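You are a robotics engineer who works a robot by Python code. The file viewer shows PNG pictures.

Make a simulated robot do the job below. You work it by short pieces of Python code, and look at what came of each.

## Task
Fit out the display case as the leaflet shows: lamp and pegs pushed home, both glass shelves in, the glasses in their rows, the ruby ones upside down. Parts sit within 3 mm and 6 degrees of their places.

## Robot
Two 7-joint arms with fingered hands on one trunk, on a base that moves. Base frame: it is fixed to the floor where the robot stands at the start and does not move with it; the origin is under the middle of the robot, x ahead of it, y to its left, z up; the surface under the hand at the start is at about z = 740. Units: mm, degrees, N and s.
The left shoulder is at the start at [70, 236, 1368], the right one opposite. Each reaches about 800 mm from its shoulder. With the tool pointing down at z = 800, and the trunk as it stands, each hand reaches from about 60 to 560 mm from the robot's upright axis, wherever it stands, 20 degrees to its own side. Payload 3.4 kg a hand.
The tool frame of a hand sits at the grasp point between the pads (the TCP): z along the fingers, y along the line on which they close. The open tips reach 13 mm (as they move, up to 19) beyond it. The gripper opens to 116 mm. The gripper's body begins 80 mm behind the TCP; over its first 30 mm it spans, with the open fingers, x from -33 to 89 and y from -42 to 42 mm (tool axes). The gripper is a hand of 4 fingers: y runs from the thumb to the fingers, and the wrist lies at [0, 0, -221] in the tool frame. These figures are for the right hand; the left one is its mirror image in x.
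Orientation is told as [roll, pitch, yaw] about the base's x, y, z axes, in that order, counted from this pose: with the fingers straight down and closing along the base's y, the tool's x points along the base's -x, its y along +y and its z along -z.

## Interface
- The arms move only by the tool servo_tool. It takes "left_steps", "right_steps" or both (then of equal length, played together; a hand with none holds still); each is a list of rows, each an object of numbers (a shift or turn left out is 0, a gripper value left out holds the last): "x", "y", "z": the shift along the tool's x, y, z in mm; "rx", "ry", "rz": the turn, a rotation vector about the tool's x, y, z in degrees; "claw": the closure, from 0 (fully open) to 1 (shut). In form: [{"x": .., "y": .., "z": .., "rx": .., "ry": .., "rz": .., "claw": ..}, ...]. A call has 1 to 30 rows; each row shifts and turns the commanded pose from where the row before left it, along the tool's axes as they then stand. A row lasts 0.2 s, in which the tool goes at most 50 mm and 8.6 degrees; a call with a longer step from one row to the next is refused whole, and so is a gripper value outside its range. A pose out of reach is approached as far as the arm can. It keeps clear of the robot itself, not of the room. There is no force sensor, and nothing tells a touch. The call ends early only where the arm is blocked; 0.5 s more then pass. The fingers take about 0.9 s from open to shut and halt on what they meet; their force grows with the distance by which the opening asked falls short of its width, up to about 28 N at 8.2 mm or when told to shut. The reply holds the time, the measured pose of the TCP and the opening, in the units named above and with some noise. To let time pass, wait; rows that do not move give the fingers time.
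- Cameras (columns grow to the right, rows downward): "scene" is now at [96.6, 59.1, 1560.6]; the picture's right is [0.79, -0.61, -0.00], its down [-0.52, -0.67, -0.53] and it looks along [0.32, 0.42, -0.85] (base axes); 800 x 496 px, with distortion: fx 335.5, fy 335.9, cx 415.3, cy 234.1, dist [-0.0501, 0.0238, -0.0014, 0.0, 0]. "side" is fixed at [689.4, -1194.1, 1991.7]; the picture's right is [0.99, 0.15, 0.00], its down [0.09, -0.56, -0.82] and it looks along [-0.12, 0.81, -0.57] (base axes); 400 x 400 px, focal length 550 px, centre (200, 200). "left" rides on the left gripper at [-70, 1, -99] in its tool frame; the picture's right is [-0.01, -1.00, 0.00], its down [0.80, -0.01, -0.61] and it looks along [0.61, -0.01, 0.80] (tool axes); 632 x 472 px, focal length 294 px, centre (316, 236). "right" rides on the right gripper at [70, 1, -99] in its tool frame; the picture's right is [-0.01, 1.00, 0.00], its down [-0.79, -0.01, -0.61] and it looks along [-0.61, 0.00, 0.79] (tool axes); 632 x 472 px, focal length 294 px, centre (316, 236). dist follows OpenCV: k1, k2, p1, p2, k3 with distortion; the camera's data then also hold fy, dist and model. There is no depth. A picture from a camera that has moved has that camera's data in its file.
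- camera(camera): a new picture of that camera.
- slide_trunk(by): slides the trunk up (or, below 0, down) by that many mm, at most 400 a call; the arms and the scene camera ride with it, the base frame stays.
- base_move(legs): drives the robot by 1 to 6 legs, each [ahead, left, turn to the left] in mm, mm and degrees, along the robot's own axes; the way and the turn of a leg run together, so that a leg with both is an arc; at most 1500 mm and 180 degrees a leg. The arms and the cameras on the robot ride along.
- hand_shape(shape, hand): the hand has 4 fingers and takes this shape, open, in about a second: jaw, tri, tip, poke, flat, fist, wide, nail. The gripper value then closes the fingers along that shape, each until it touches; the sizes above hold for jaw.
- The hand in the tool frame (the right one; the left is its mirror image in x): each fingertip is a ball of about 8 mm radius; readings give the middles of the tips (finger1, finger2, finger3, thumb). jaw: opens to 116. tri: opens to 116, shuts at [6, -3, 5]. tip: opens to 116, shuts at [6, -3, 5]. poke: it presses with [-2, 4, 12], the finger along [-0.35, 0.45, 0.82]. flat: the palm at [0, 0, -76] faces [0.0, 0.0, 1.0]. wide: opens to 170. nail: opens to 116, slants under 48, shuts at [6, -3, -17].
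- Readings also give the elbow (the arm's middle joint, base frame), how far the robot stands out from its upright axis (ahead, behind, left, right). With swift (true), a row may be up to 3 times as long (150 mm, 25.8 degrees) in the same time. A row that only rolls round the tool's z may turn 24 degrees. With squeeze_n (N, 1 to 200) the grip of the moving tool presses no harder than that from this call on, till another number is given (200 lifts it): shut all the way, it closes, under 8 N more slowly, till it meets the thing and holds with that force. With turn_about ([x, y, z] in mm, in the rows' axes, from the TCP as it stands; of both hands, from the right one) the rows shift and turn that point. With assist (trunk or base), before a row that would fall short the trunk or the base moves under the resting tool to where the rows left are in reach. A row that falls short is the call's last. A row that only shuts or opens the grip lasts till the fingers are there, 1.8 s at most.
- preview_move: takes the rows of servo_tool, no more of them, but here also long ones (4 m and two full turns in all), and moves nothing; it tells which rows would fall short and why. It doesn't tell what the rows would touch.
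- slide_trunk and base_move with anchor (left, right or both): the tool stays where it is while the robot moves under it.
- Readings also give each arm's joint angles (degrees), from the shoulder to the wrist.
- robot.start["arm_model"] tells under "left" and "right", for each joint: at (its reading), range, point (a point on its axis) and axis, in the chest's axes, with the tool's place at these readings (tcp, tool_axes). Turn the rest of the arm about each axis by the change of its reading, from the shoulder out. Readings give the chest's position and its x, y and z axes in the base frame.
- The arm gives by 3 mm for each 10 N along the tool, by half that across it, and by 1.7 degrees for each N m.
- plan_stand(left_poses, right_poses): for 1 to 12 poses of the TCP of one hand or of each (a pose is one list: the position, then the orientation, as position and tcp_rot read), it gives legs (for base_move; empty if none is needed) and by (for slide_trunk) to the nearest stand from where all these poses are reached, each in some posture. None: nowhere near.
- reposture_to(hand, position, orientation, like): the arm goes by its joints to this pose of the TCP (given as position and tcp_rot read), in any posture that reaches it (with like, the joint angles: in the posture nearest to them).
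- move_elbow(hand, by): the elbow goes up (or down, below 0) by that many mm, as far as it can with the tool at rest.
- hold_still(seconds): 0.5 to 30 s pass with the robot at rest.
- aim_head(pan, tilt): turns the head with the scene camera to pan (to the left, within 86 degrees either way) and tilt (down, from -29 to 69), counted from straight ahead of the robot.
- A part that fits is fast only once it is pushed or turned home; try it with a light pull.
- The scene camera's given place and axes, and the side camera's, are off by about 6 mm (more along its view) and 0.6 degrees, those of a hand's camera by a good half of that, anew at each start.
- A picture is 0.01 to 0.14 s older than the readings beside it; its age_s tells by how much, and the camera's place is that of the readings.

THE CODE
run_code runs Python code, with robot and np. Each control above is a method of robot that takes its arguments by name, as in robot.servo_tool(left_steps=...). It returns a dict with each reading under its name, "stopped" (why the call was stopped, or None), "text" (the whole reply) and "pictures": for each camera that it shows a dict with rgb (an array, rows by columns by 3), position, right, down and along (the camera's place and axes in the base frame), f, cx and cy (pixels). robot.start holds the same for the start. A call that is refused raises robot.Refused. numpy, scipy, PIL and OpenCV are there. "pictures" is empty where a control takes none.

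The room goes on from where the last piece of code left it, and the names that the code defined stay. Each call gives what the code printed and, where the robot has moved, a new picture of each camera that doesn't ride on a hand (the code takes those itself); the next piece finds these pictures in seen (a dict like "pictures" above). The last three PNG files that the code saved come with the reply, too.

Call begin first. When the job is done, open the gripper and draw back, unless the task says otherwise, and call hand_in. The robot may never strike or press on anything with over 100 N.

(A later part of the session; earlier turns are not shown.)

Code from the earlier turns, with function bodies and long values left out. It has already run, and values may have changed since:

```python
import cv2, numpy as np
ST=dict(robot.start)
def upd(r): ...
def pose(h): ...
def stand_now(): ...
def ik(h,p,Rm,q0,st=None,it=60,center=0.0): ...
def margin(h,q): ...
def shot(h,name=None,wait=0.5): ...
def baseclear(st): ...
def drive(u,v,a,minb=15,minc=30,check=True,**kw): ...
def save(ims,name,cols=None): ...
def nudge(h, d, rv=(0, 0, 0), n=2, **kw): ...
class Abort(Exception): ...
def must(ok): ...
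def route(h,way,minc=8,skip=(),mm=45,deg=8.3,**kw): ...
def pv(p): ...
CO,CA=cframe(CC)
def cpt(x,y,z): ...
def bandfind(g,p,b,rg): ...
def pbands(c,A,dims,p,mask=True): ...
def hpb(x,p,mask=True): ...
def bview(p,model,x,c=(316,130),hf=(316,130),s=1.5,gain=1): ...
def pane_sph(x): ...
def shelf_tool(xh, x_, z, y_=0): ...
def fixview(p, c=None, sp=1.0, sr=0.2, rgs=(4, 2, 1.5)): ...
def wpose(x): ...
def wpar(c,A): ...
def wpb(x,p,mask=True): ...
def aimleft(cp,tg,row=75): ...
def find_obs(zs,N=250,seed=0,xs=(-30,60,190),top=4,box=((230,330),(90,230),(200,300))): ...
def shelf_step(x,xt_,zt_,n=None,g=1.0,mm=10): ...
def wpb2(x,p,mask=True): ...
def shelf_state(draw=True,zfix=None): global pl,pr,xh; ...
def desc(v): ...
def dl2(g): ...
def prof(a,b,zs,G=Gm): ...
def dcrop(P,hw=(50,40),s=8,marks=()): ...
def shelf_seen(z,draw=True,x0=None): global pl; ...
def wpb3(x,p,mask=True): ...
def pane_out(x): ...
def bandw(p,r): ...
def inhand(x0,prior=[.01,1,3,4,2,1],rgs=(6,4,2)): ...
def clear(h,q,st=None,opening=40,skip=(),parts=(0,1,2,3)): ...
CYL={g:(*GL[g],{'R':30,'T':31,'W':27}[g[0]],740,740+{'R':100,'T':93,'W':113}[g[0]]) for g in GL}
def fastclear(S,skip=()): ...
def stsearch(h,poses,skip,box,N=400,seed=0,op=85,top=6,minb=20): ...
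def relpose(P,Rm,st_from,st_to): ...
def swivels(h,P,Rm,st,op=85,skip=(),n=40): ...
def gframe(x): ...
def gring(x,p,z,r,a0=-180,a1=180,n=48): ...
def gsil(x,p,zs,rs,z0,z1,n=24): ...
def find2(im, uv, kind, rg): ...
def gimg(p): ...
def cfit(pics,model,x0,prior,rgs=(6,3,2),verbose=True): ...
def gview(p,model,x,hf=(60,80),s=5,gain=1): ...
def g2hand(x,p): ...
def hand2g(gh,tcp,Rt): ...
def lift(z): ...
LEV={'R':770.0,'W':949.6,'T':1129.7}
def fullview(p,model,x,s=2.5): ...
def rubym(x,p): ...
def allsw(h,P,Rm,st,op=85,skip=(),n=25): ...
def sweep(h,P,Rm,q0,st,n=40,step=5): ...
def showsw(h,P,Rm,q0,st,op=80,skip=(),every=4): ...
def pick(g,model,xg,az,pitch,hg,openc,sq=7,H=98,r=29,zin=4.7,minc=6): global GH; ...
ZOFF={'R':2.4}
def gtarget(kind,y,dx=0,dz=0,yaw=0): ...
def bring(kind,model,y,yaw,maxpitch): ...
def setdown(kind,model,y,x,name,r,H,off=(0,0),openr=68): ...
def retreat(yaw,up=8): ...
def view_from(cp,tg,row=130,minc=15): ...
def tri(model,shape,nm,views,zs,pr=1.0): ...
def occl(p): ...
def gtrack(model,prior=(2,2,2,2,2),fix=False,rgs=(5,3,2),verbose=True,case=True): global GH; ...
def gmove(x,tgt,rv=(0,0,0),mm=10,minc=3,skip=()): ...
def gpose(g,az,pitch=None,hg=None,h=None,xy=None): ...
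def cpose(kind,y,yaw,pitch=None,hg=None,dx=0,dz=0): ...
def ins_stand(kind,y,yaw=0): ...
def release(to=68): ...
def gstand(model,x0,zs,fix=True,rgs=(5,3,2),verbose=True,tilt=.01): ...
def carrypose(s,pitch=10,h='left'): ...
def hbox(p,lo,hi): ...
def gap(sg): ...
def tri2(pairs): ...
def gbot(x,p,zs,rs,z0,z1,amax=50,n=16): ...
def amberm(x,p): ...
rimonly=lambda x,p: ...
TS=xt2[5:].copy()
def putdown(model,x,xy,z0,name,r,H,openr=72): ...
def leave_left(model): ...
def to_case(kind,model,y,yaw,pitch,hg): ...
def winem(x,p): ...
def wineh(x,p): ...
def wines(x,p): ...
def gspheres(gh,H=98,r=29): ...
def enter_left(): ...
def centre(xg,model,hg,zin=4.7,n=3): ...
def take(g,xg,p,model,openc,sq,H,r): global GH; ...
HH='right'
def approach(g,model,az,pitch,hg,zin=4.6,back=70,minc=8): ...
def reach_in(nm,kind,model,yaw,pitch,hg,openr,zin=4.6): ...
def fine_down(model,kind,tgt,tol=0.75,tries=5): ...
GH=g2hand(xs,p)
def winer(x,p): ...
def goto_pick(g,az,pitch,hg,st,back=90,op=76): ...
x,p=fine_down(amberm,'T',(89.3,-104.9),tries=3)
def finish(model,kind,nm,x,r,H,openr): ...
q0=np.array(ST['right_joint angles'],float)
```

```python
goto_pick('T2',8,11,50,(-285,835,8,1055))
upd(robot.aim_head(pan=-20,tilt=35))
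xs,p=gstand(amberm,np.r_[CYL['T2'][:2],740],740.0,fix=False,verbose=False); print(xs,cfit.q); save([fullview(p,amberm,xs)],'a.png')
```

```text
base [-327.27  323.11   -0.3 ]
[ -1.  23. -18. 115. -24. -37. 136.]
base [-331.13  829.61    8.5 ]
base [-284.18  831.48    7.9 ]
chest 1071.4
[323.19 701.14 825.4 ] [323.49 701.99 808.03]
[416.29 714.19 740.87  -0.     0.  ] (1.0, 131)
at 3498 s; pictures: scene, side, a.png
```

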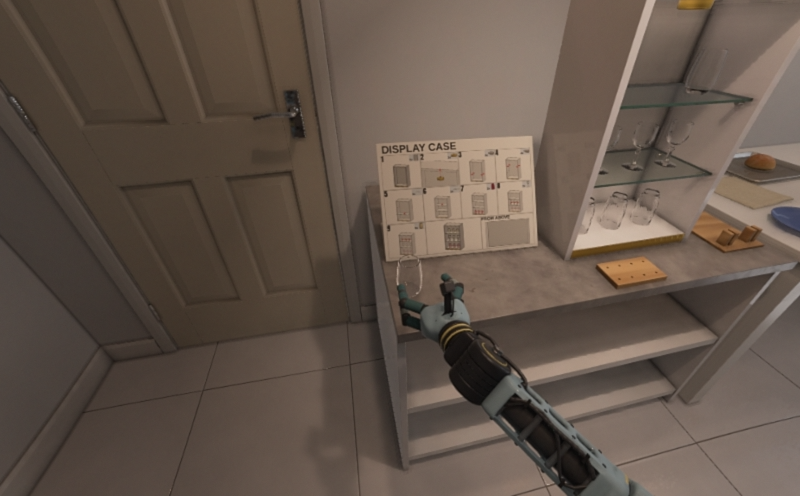

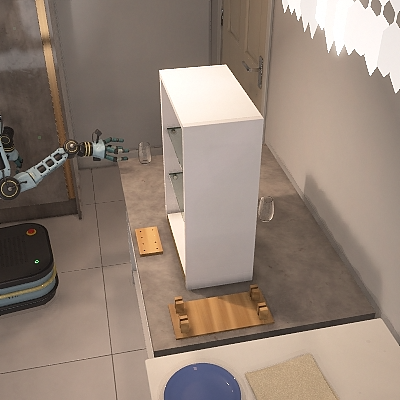

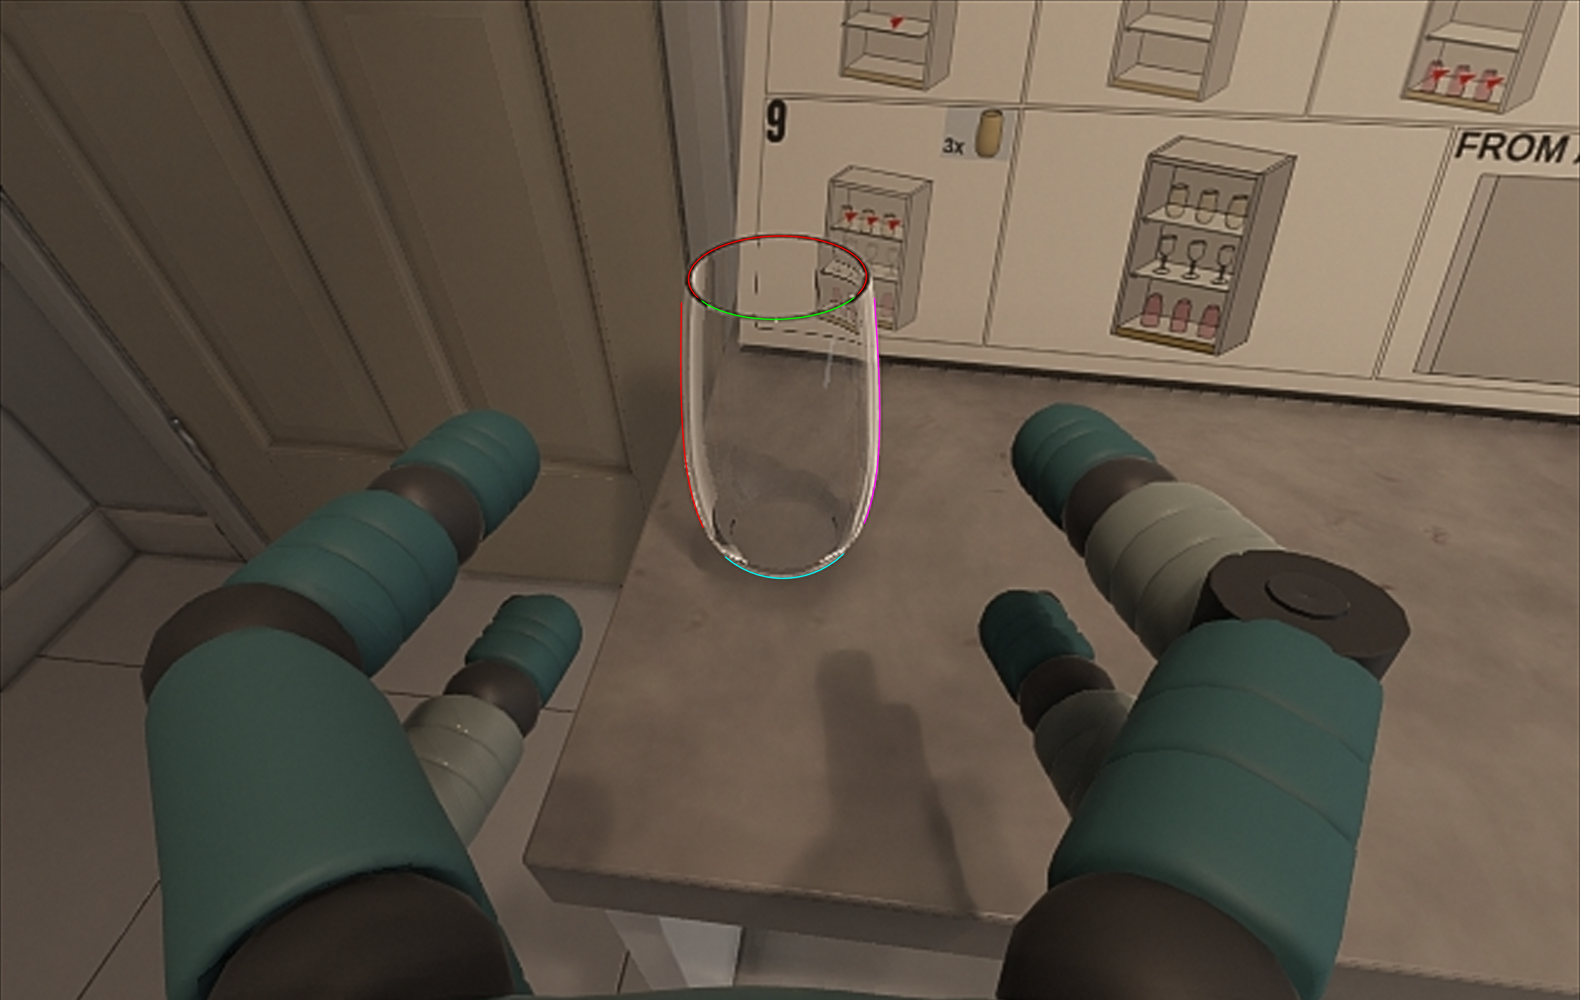

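```python
CYL['T2']=(*xs[:2],*CYL['T2'][2:])
xs,p=approach('T2',amberm,8,11,50); print(ST['right_fingertips'],np.round(ST['right_joint angles']))
e=p['R'].T@(np.r_[xs[:2],xs[2]+50]-p['tcp'])-[0,0,4.6]
if np.abs(e).max()<1.0 and cfit.q[0]>0.8: x=take('T2',xs,p,amberm,66,7,92,29)
```

```text
right at [341.76 705.5  802.2 ] err [ 2.1  -1.49  2.02] [0.2  0.33 0.08] open 76.7
pre [416.34 714.47 740.53] [  0.98 132.  ]
glass [416.27 715.07 740.19] [  0.86 132.  ] err in tool [-2.    0.17 -2.13]
glass [417.56 714.12 740.58] [  0.87 132.  ] err in tool [-0.18 -0.87  1.04]
glass [417.42 714.19 741.17] [  0.89 132.  ] err in tool [ 0.91 -0.64 -0.45]
[[19.4, 46.9, 5.2], [-18.9, 46.4, 4.7], [-19.0, -45.9, 5.5], [18.9, -46.1, 5.0]] [ 16.  17. -21.  88. -25. -26. 137.]
47.0 [[19.6, 30.0, 3.7], [-18.8, 35.2, 3.6], [-19.0, -32.8, 3.7], [19.3, -29.3, 3.9]]
glass [417.4  713.83 740.22] tilt [ 0.04 -0.93] q [  0.89 112.  ] | hand [-49.36   0.67  13.68] -12.2 47.0 | fix None
glass [416.4  713.95 751.09] tilt [ 0.34 -1.65] q [  0.87 115.  ] | hand [-49.26   0.5   14.14] -12.9 47.0 | fix None
glass [416.45 713.88 751.09] tilt [ 0.29 -1.87] q [  0.91 112.  ] | hand [-49.21   0.6   14.17] -13.1 47.0 | fix None
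[[19.6, 30.0, 3.7], [-18.8, 35.2, 3.6], [-19.0, -32.8, 3.7], [19.3, -29.3, 3.9]]
at 3519 s; pictures: scene, side, a.png
```

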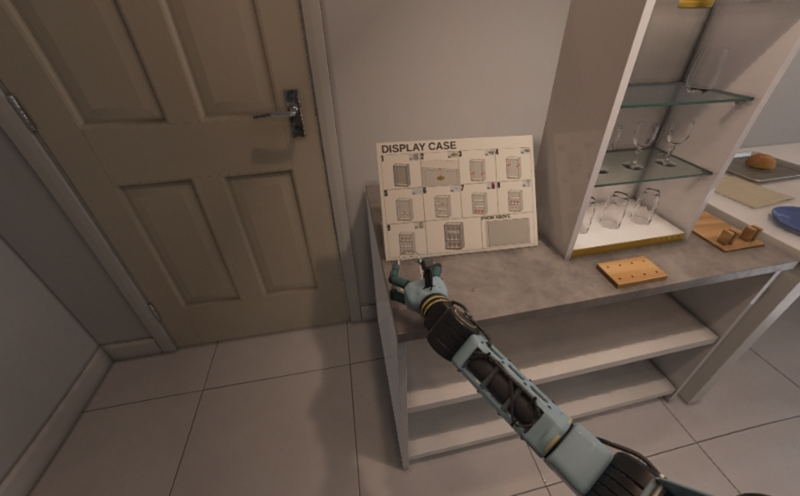

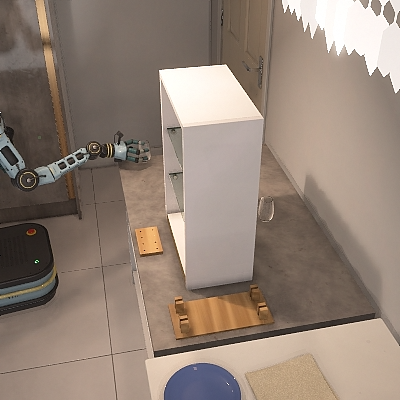

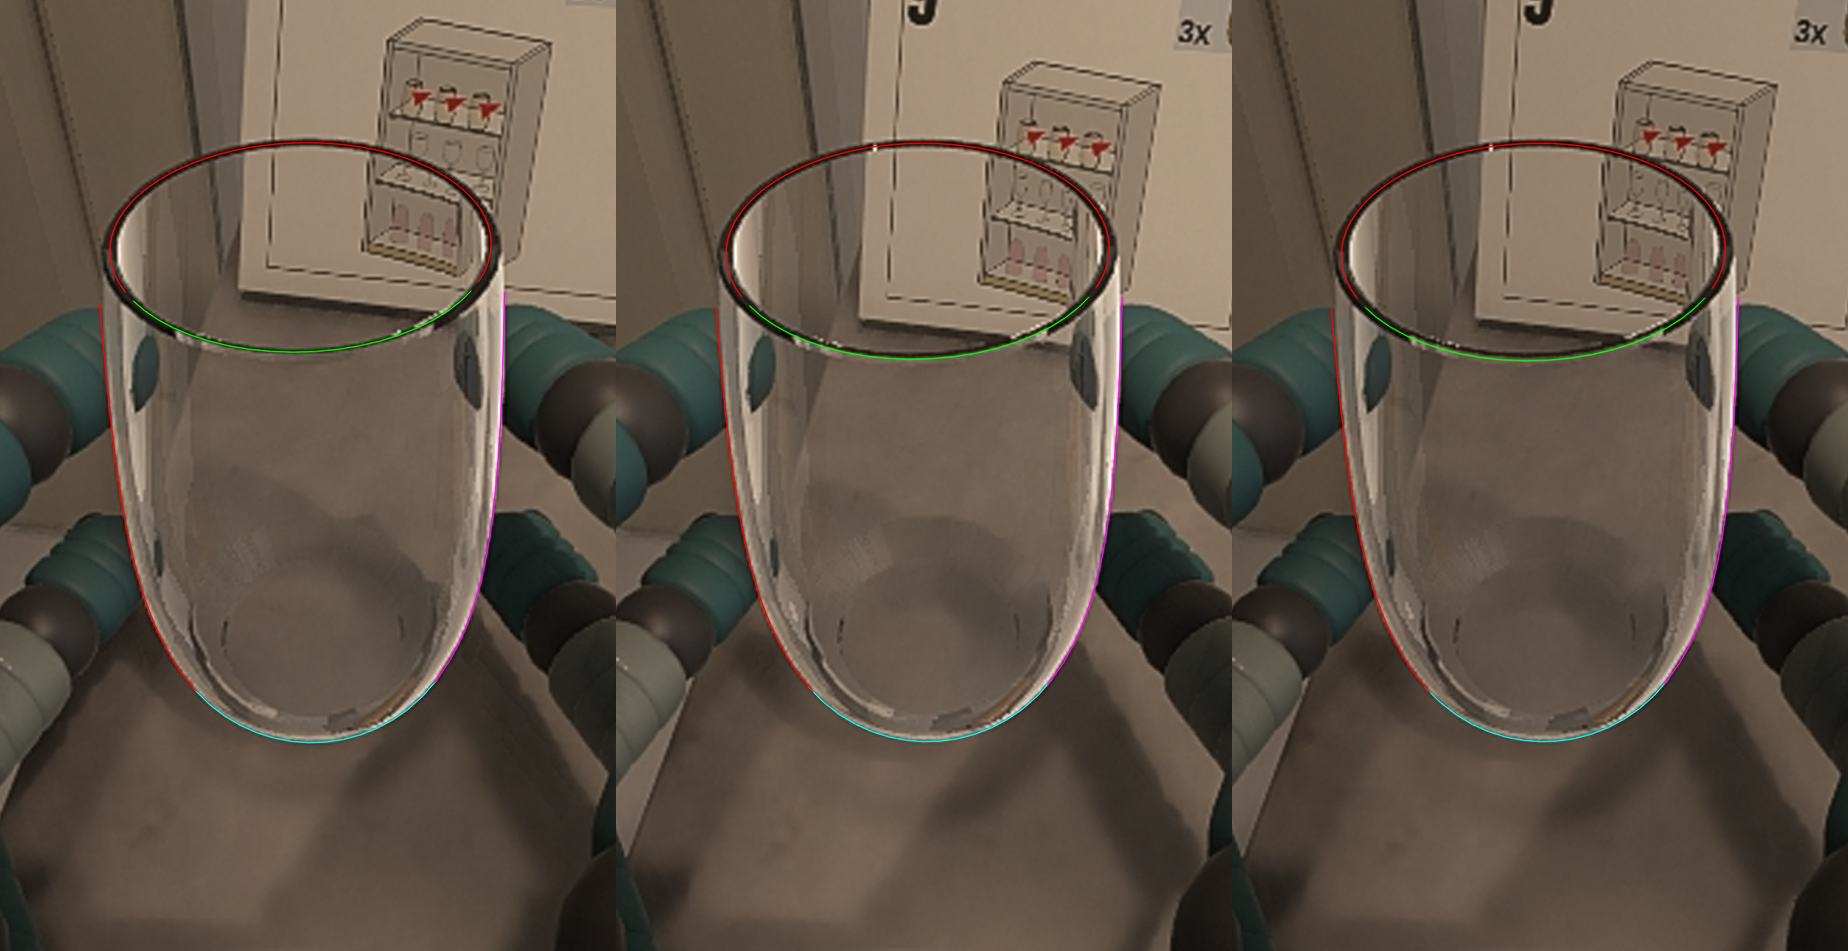

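```python
for k in range(3):
    upd(robot.hold_still(seconds=8)); x,p=gtrack(amberm,case=False); print(ST['right_fingertips'])
```

```text
glass [416.01 713.82 751.1 ] tilt [ 0.03 -1.26] q [  0.91 111.  ] | hand [-49.28   0.6   13.74] -12.5 45.7 | fix None
[[19.6, 30.0, 3.7], [-18.8, 35.2, 3.6], [-19.0, -32.8, 3.7], [19.4, -28.7, 4.5]]
glass [416.22 713.8  751.04] tilt [ 0.32 -1.42] q [  0.9 114. ] | hand [-49.25   0.65  13.94] -12.7 46.2 | fix None
[[19.1, 29.5, 4.1], [-18.8, 35.2, 3.6], [-19.0, -32.8, 3.7], [19.2, -29.3, 4.0]]
glass [416.25 713.57 750.92] tilt [ 0.05 -1.52] q [  0.93 111.  ] | hand [-49.36   0.89  13.96] -12.7 46.3 | fix None
[[19.1, 29.5, 4.1], [-18.8, 35.2, 3.6], [-19.0, -32.8, 3.7], [17.9, -29.5, 3.7]]
at 3545 s; pictures: scene, side
```

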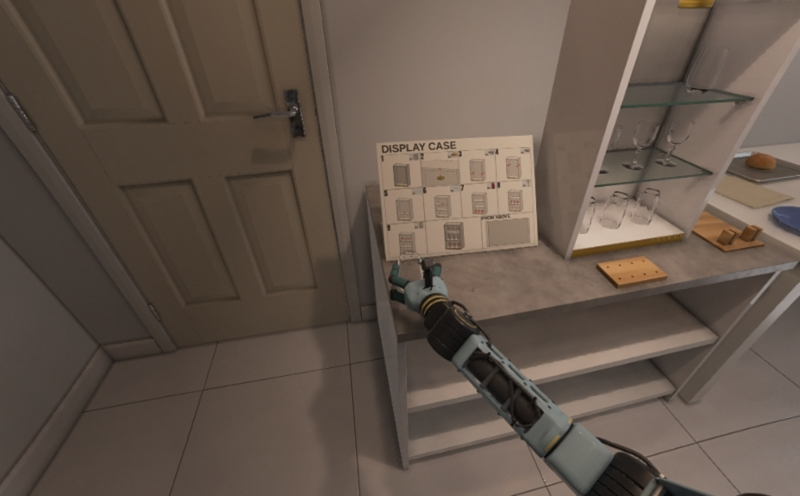

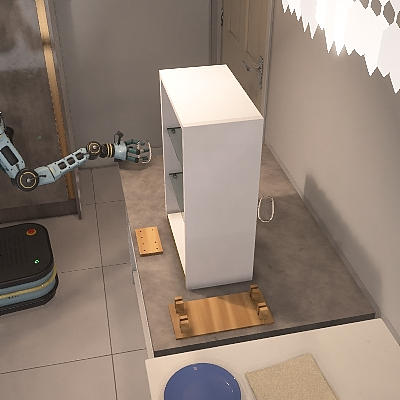

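```python
x=putdown(amberm,x,(414,712),740.3,'T2',29,92,openr=74)
xs,p=centre(x,amberm,50,zin=5.0,n=4)
e=p['R'].T@(np.r_[xs[:2],xs[2]+50]-p['tcp'])-[0,0,5.0]; print(e, pose('right')[1][:,2])
if np.abs(e).max()<0.9 and cfit.q[0]>0.8: x=take('T2',xs,p,amberm,64,7,92,29)
```

```text
(78.7, 'leaf0', 3)
glass [414.63 712.12 744.47] tilt [ 0.02 -1.4 ] q [  0.88 115.  ] | hand [-49.43   0.89  13.95] -12.6 46.3 | fix None
glass [415.3  712.04 740.97] tilt [ 0.12 -1.6 ] q [  0.95 107.  ] | hand [-49.11   0.81  13.93] -12.7 46.3 | fix None
open 73.8
glass [415.59 712.17 740.61] [  0.87 132.  ] err in tool [ 0.99  0.96 -1.85]
glass [415.42 712.4  740.49] [  0.9 131. ] err in tool [0.73 0.06 1.23]
glass [415.1  712.75 739.84] [  0.9 131. ] err in tool [-1.06 -0.16 -0.24]
glass [415.34 711.43 740.61] [  0.9 131. ] err in tool [ 0.65  0.5  -0.35]
[ 0.65  0.5  -0.35] [ 0.97  0.13 -0.2 ]
46.4 [[18.8, 30.4, 5.1], [-18.7, 34.5, 4.0], [-19.3, -33.0, 4.9], [18.4, -29.0, 3.5]]
glass [416.84 710.81 740.69] tilt [ 0.18 -1.3 ] q [  0.88 114.  ] | hand [-48.72   0.48  14.54] -12.6 46.4 | fix None
glass [415.87 711.08 751.41] tilt [ 0.34 -1.57] q [  0.89 115.  ] | hand [-48.7    0.42  14.7 ] -12.8 46.4 | fix None
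glass [415.84 710.92 751.25] tilt [ 0.28 -1.58] q [  0.9 115. ] | hand [-48.69   0.48  14.7 ] -12.8 46.4 | fix None
[[18.8, 30.4, 5.1], [-18.7, 34.5, 4.0], [-19.3, -33.0, 4.9], [18.4, -29.0, 3.5]]
at 3568 s; pictures: scene, side, a.png
```

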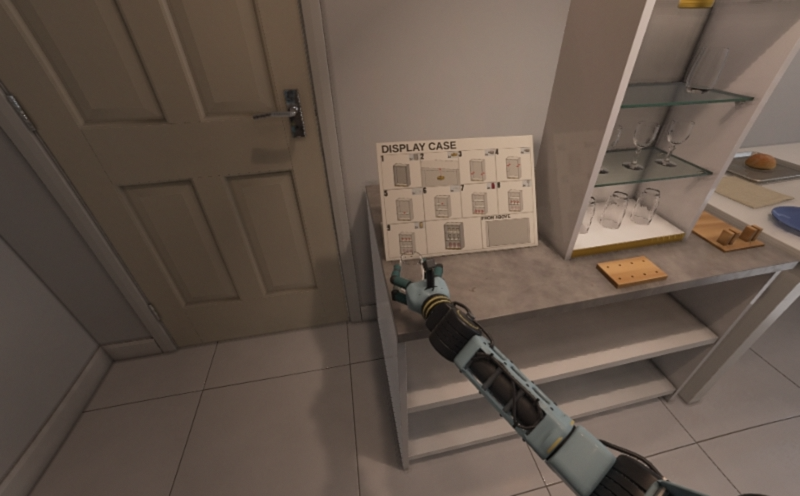

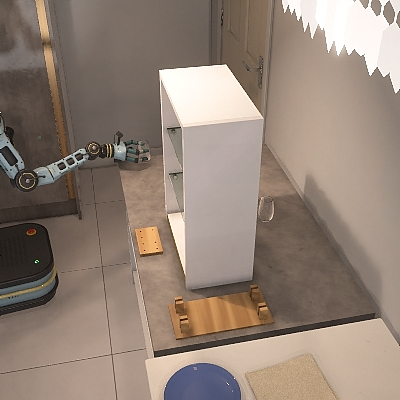

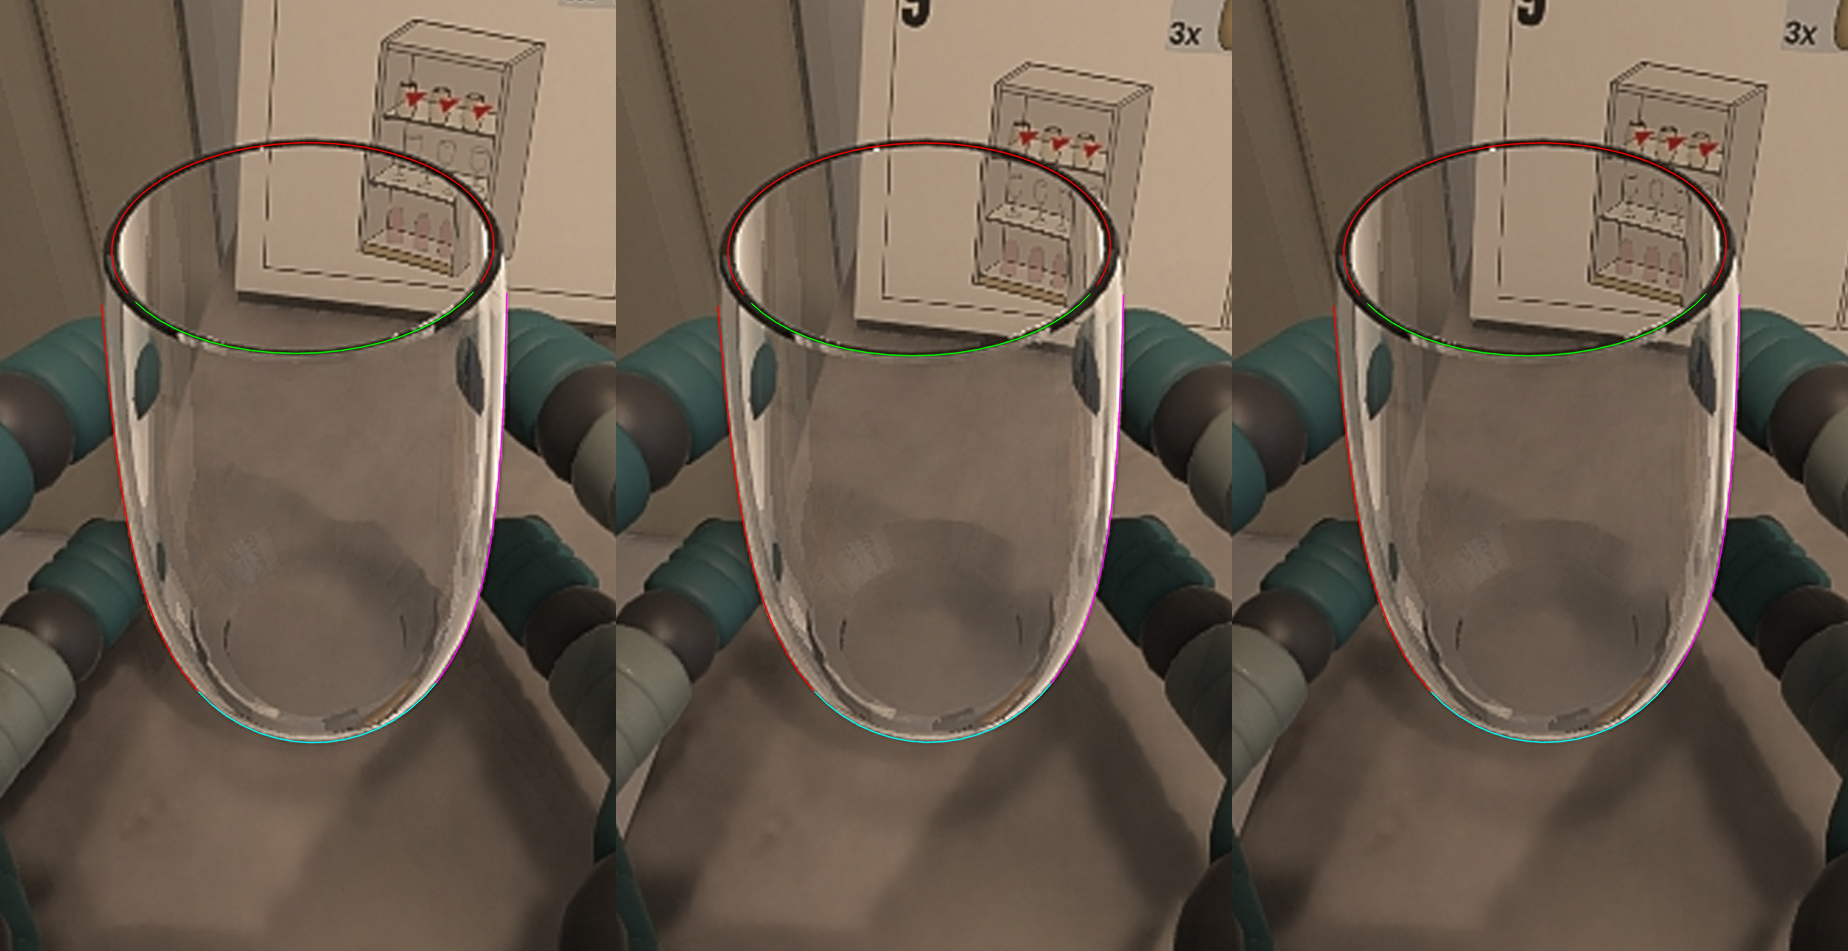

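```python
s0=np.array(stand_now())
cs=[min(clear(h,ST[h+'_joint angles'],tuple(np.r_[s0[:3],zz]),ST[h+'_opening'],skip=('counter',)) for h in ('left','right')) for zz in np.linspace(s0[3],1433,9)]
print(min(cs)); assert min(cs)[0]>25
lift(1433); x,p=gtrack(amberm,case=False)
must(drive(-430,s0[1]-20,0))
stI=ins_stand('T',0,0); Pp,Rp=cpose('T',0,0,12,50,-180,25); P1,R1_=relpose(Pp,Rp,stI,stand_now())
must(route('right',[(P1,R1_)],mm=20,deg=4)); print(np.round(ST['right_joint angles']))
upd(robot.aim_head(pan=-25,tilt=30))
must(drive(-330,stI[1],0)); must(drive(-218,stI[1],0,minc=20))
x,p=gtrack(amberm,fix=True); save([fullview(p,amberm,x)],'a.png')
```

```text
(76.0, 'leaf0', 3)
chest 1430.0 None
glass [ 416.4   711.39 1113.01] tilt [ 0.53 -1.64] q [  0.86 116.  ] | hand [-48.71   0.15  15.11] -13.0 46.4 | fix None
base [-436.25  811.95    0.  ]
[ -8.  42.  -7. 119.  -7. -32. 138.]
base [-329.14  399.5    -0.3 ]
base [-216.63  397.     -0.3 ]
glass [ -87.61   -8.37 1154.96] tilt [ 0.27 -1.21] q [  0.74 112.  ] | hand [-48.59   0.43  14.75] -13.2 46.5 | fix (array([-1. ,  0.1,  0.1,  0. , -0.1,  0.1]), 205, 0.18)
at 3584 s; pictures: scene, side, a.png
```

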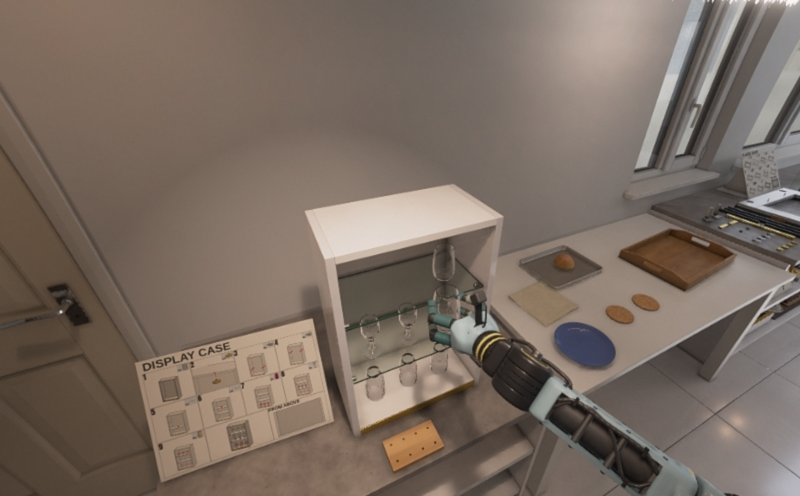

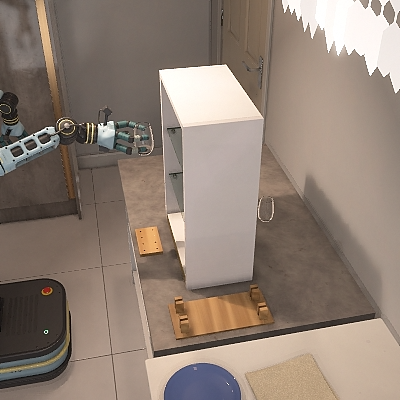

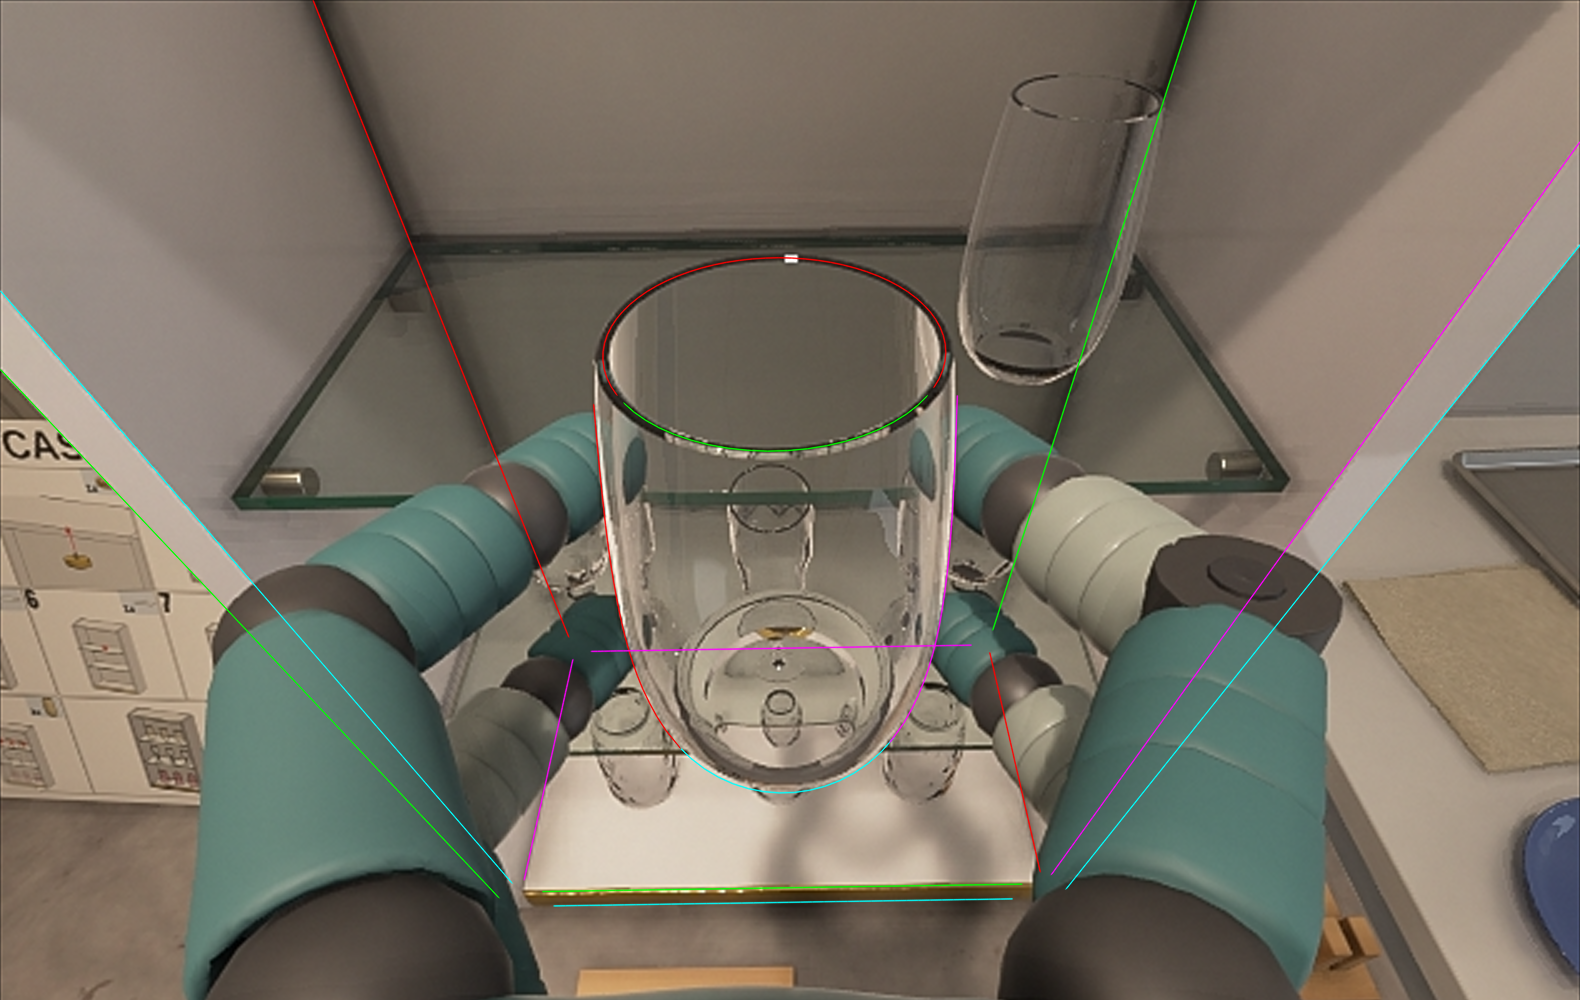

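```python
x=bring('T',amberm,0,0,12.5); print(x,np.round(ST['right_joint angles']))
```

```text
glass [ -87.81   -8.41 1154.97] tilt [ 0.28 -1.25] q [  0.77 111.  ] | hand [-48.58   0.45  14.79] -13.2 46.5 | fix (array([-1. ,  0.1, -0.1,  0. , -0.1,  0.1]), 205, 0.24)
glass [ -49.7    -0.12 1140.76] tilt [-0.17 -1.51] q [  0.82 115.  ] | hand [-48.58   0.45  15.32] -13.5 46.5 | fix (array([-0.5,  0.1, -0. , -0. , -0.3,  0. ]), 159, 0.31)
clear (3.6, 'shelf2', 3)
glass [  45.64    0.11 1136.42] tilt [-0.03 -1.27] q [  0.85 117.  ] | hand [-48.6    0.37  15.34] -13.6 46.5 | fix None
clear (8.4, 'case_t', 2)
glass [  88.51   -0.24 1134.89] tilt [-0.18 -1.51] q [  0.87 117.  ] | hand [-48.55   0.47  15.54] -13.9 46.5 | fix None
[ 532.33   94.56 1134.89   -0.18   -1.51] [ 33.  28. -26.  71.  -1. -20. 128.]
at 3592 s; pictures: scene, side, a.png
```

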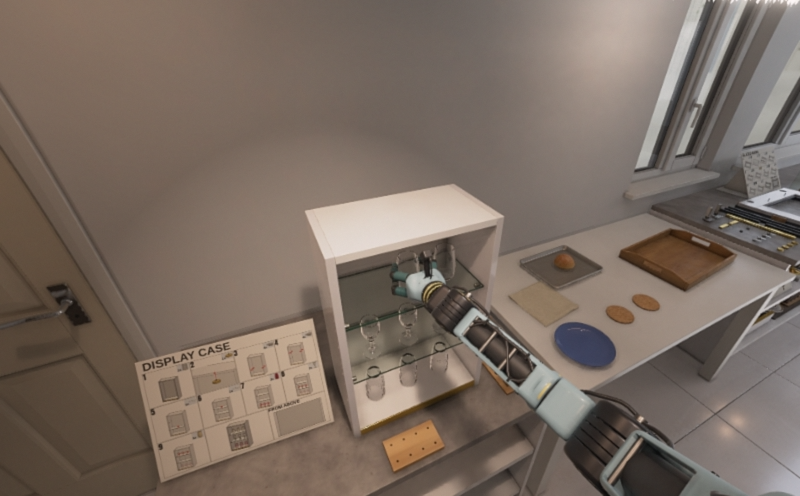

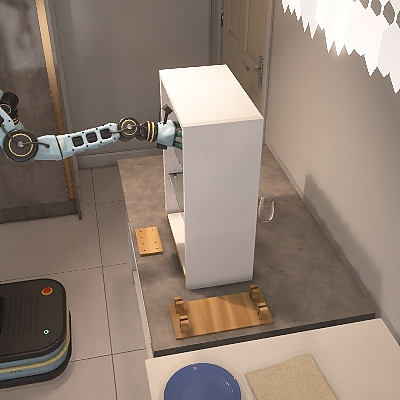

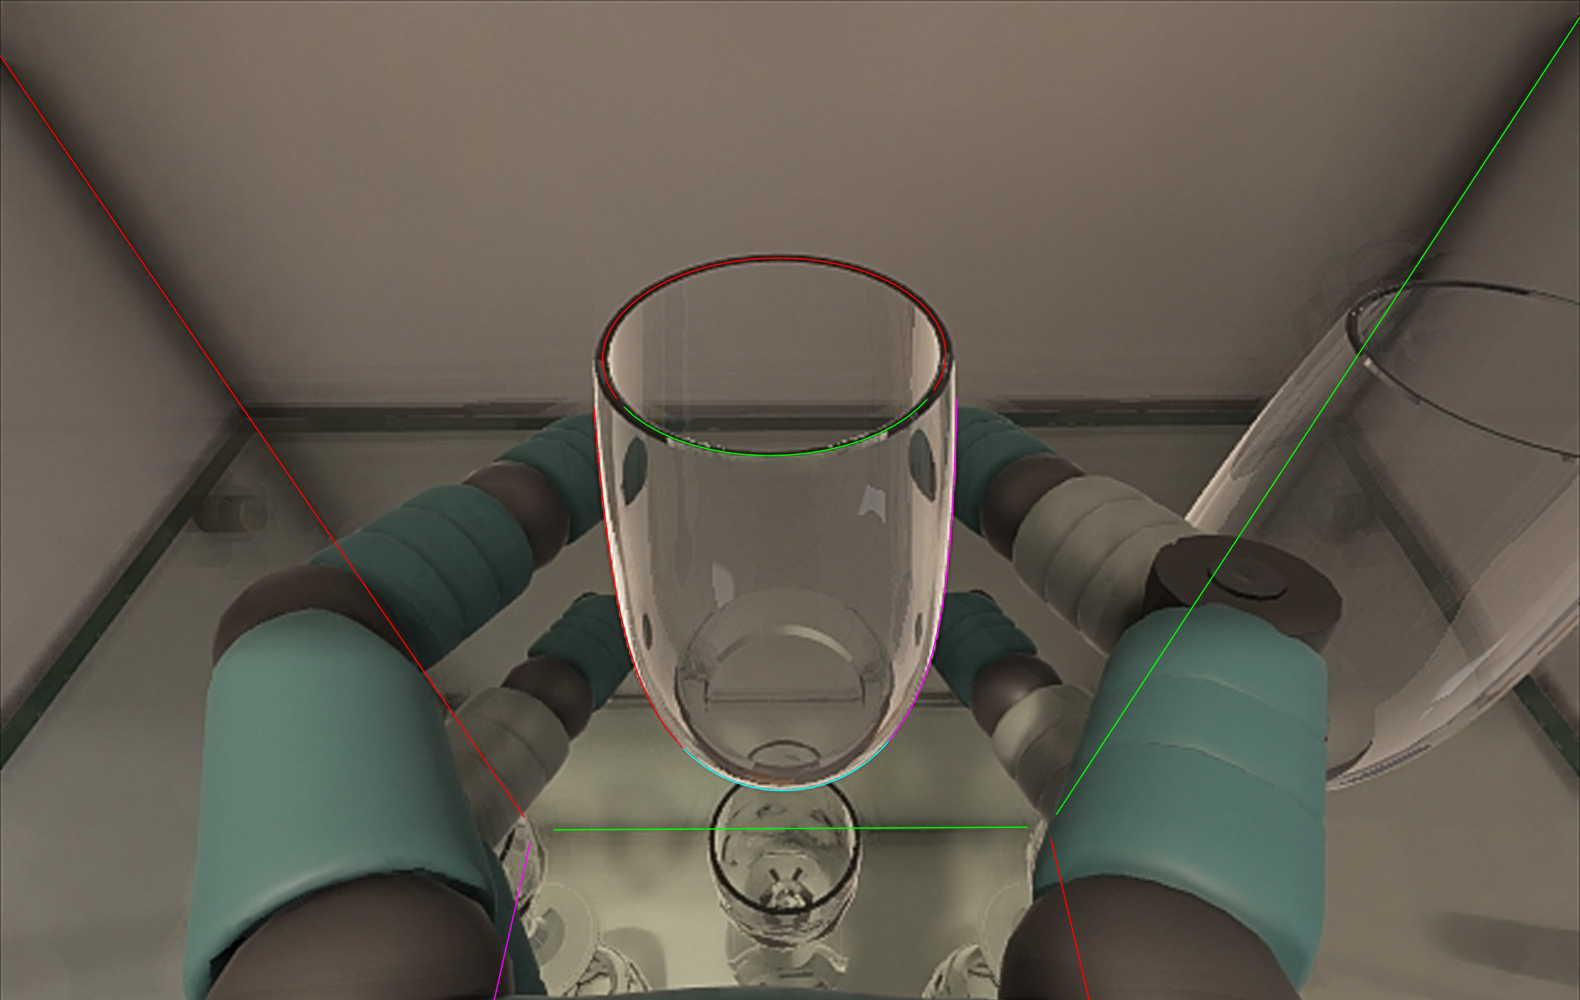

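```python
x,p=fine_down(amberm,'T',(89.4,-0.1),tries=3)
e=(CA.T@(x[:3]-CO))[:2]-[89.4,-0.1]
if np.linalg.norm(e)<1.2: xs=finish(amberm,'T','Tb',x,29,92,68)
```

```text
glass [  87.86    0.71 1130.83] tilt [ 0.01 -0.94] q [  0.9 117. ] | hand [-48.28   0.46  15.26] -13.7 46.5 | fix None
  above [-0.2 -0.1] 4.0 down [-1.5  0.8] 0.6
glass [  91.89   -1.08 1130.76] tilt [ 0.04 -1.  ] q [  0.86 118.  ] | hand [-48.43   0.52  15.47] -13.8 46.5 | fix None
  above [-0.2 -0. ] 3.0 down [ 2.5 -1. ] 0.6
glass [  91.32    1.05 1130.67] tilt [-0.02 -1.04] q [  0.9 118. ] | hand [-48.45   0.55  15.47] -13.8 46.3 | fix None
  above [-1.  0.] 2.8 down [1.9 1.2] 0.5
at 3609 s; pictures: scene, side
```

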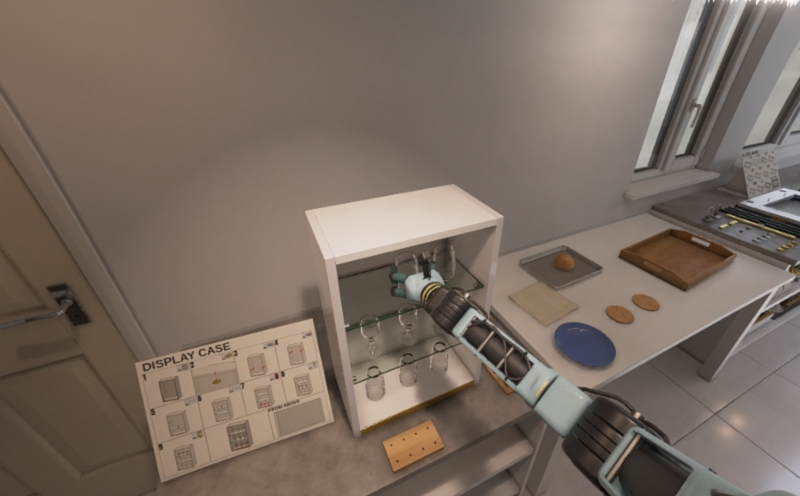

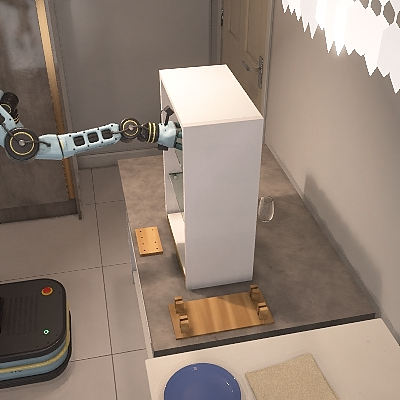

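```python
def fine_down(model,kind,tgt,tol=0.85,tries=7,lifted=True):
    z0=LEV[kind]+ZOFF[kind]+(0.9 if HH=='right' else 0.2); T=cpt(tgt[0],tgt[1],0)[:2]; cum=np.zeros(2); offs=[]
    def mv(dz,n):
        nonlocal cum
        d=(T-np.mean(offs,0))-cum if offs else np.zeros(2); cum=cum+d; nudge(HH,np.r_[d,dz],n=n); x,p=gtrack(model,rgs=(3,2),verbose=False); offs.append(x[:2]-cum); return x,p
    x,p=gtrack(model,rgs=(3,2),verbose=False); offs.append(x[:2]-cum)
    for k in range(tries):
        if x[2]<z0+1.2: nudge(HH,[0,0,3],n=2); x,p=gtrack(model,rgs=(3,2),verbose=False); offs.append(x[:2]-cum)
        if k==0 or x[2]<z0+1.0: x,p=mv(z0+2.5-x[2],2)
        xa=x.copy(); x,p=mv(z0-0.9-x[2],3); e=x[:2]-T
        print('  above',np.round(xa[:2]-T,1),round(xa[2]-z0,1),'down',np.round(e,1),round(x[2]-z0,1),'tilt',np.round(x[3:5],1),'hand',np.round(GH[0],1),round(cfit.q[0],2))
        if np.linalg.norm(e)<tol and x[2]<z0+0.9: break
    return x,p
x,p=fine_down(amberm,'T',(89.4,-0.1))
e=(CA.T@(x[:3]-CO))[:2]-[89.4,-0.1]
if np.linalg.norm(e)<1.0: xs=finish(amberm,'T','Tb',x,29,92,68)
```

```text
above [-1.2 -0.4] 1.7 down [ 0.3 -0.1] 0.4 tilt [-0.2 -1.1] hand [-48.2   0.7  15.3] 0.89
glass [  89.44   -0.12 1130.62] tilt [ 0.   -0.81] q [  0.92 118.  ] | hand [-48.29   0.52  15.16] -13.5 46.3 | fix None
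open 66.8
stands [  88.28   -0.06 1130.28] q [  0.9 132. ] | fix None cam [ 446.   92. 1272.]
at 3617 s; pictures: scene, side, a.png
```

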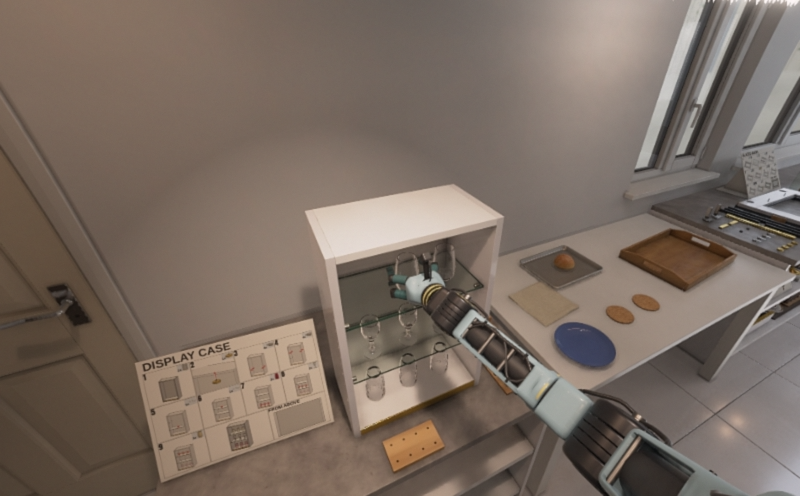

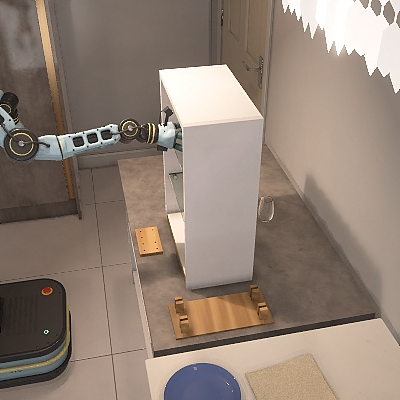

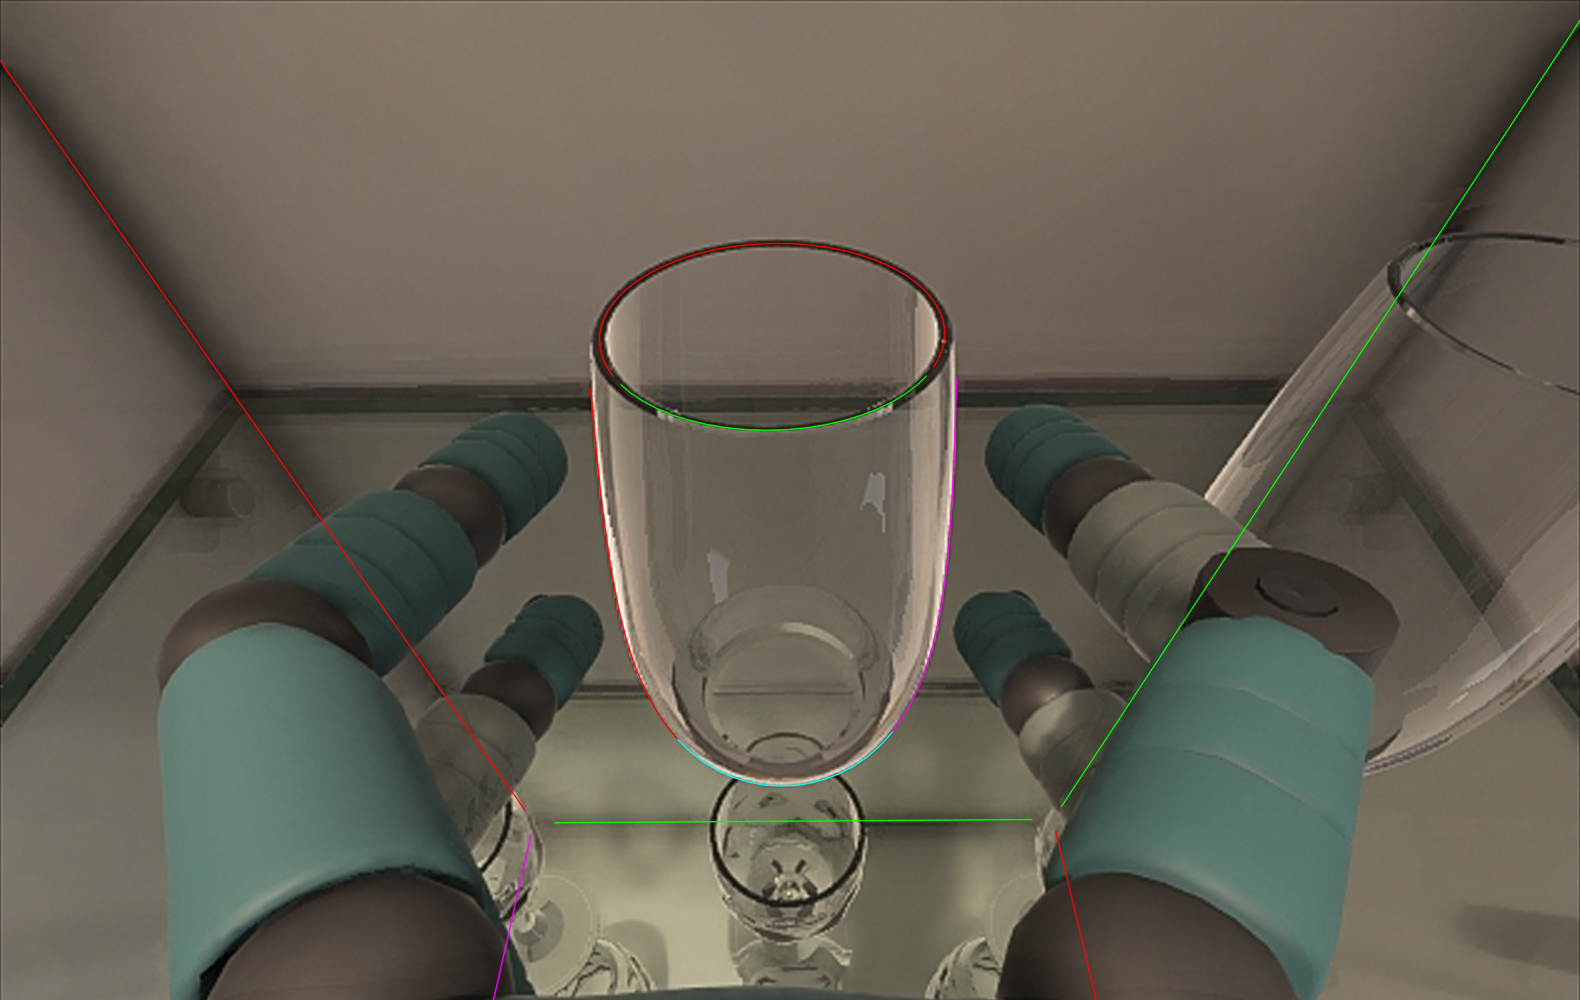

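```python
retreat(0,up=3)
VT1=[]
for cp in [(275,-40,1270),(255,90,1270),(275,220,1270)]:
    VT1.append(view_from(cp,(533,70+(cp[1]-94)*0.15,1175),row=150))
XT={nm:tri(amberm,TS,nm,VT1,1130) for nm in ('Ta','Tb')}
save([gview(p,amberm,XT[nm],(55,80),4) for nm in XT for p in VT1],'a.png',3)
```

```text
[ 274.  -39. 1272.] [-2.39 -0.53  1.23 -0.13  0.11 -0.22] (174, 0.23377684374466717) [ -4.  55.  -8.  87.   3.  22. 140.]
[ 255.   91. 1270.] [-0.58 -0.21  0.03 -0.04  0.15  0.01] (106, 0.25719227455516813) [-10.  11.   4. 110. -14. -10. 115.]
travel: no route
Traceback (most recent call last):
  File "code527", line 5, in <module>
    XT={nm:tri(amberm,TS,nm,VT1,1130) for nm in ('Ta','Tb')}
           ~~~^^^^^^^^^^^^^^^^^^^^^^^
  File "code431", line 11, in tri
    x=cfit(views,model,np.r_[CYL[nm][:2],zs,0,0,shape],[4,4,2,.01,.01]+[pr]*len(shape),rgs=(5,3,2),verbose=False); print(nm,CA.T@(x[:3]-CO),np.round(cfit.q,2),'dshape',x[5:]-shape); return x
  File "code405", line 31, in cfit
    x=np.array(x0,float); x0=x.copy(); G=[gimg(p) for p in pics]
                                          ~~~~^^^
  File "code405", line 29, in gimg
    def gimg(p): return np.log(cv2.GaussianBlur(p['rgb'].astype(np.float32).mean(2),(0,0),0.5)+12)
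                                                ~^^^^^^^
TypeError: 'NoneType' object is not subscriptable
at 3627 s; pictures: scene, side
```

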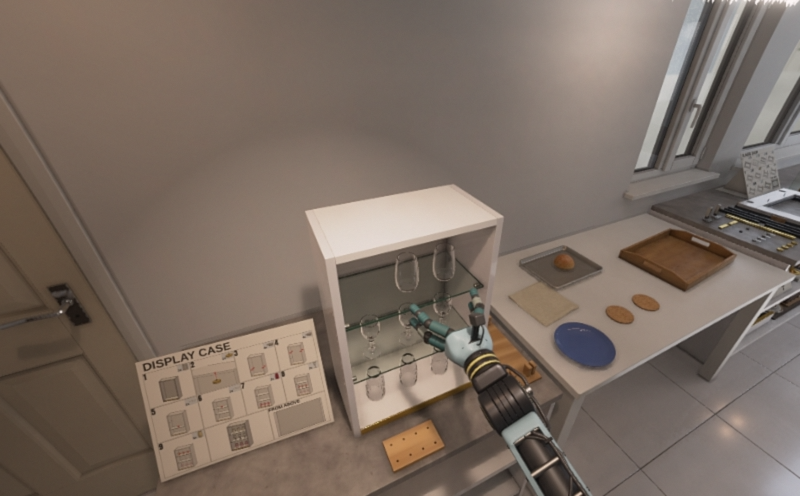

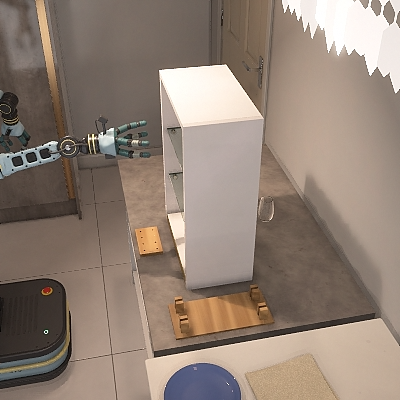

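```python
VT1=[p for p in VT1 if p is not None]
def view_here():
    p=shot(HH); p['other']=occl(p); p=fixview(p); print(np.round(p['position']),np.round(p['fix'][0],2),p['fix'][1:]); return p
s=stand_now(); must(drive(s[0]-10,s[1]+110,0,minc=20)); VT1.append(view_here())
XT={nm:tri(amberm,TS,nm,VT1,1130) for nm in ('Ta','Tb')}
save([gview(p,amberm,XT[nm],(65,85),4) for nm in XT for p in VT1],'a.png',3)
```

```text
base [-226.21  508.99   -0.1 ]
[ 246.  199. 1273.] [ 0.14 -0.87  2.43 -0.11  0.38  0.36] (266, 0.24064467805360895)
Ta [  90.89 -105.03 1129.81] [  0.79 302.  ] dshape [0.78 0.29 2.25 0.02 0.37 0.51 0.58 0.09]
Tb [  89.83    0.44 1130.44] [  0.68 330.  ] dshape [ 0.19 -0.08  2.24  0.2   0.14  0.54 -0.28 -0.16]
at 3630 s; pictures: scene, side, a.png
```

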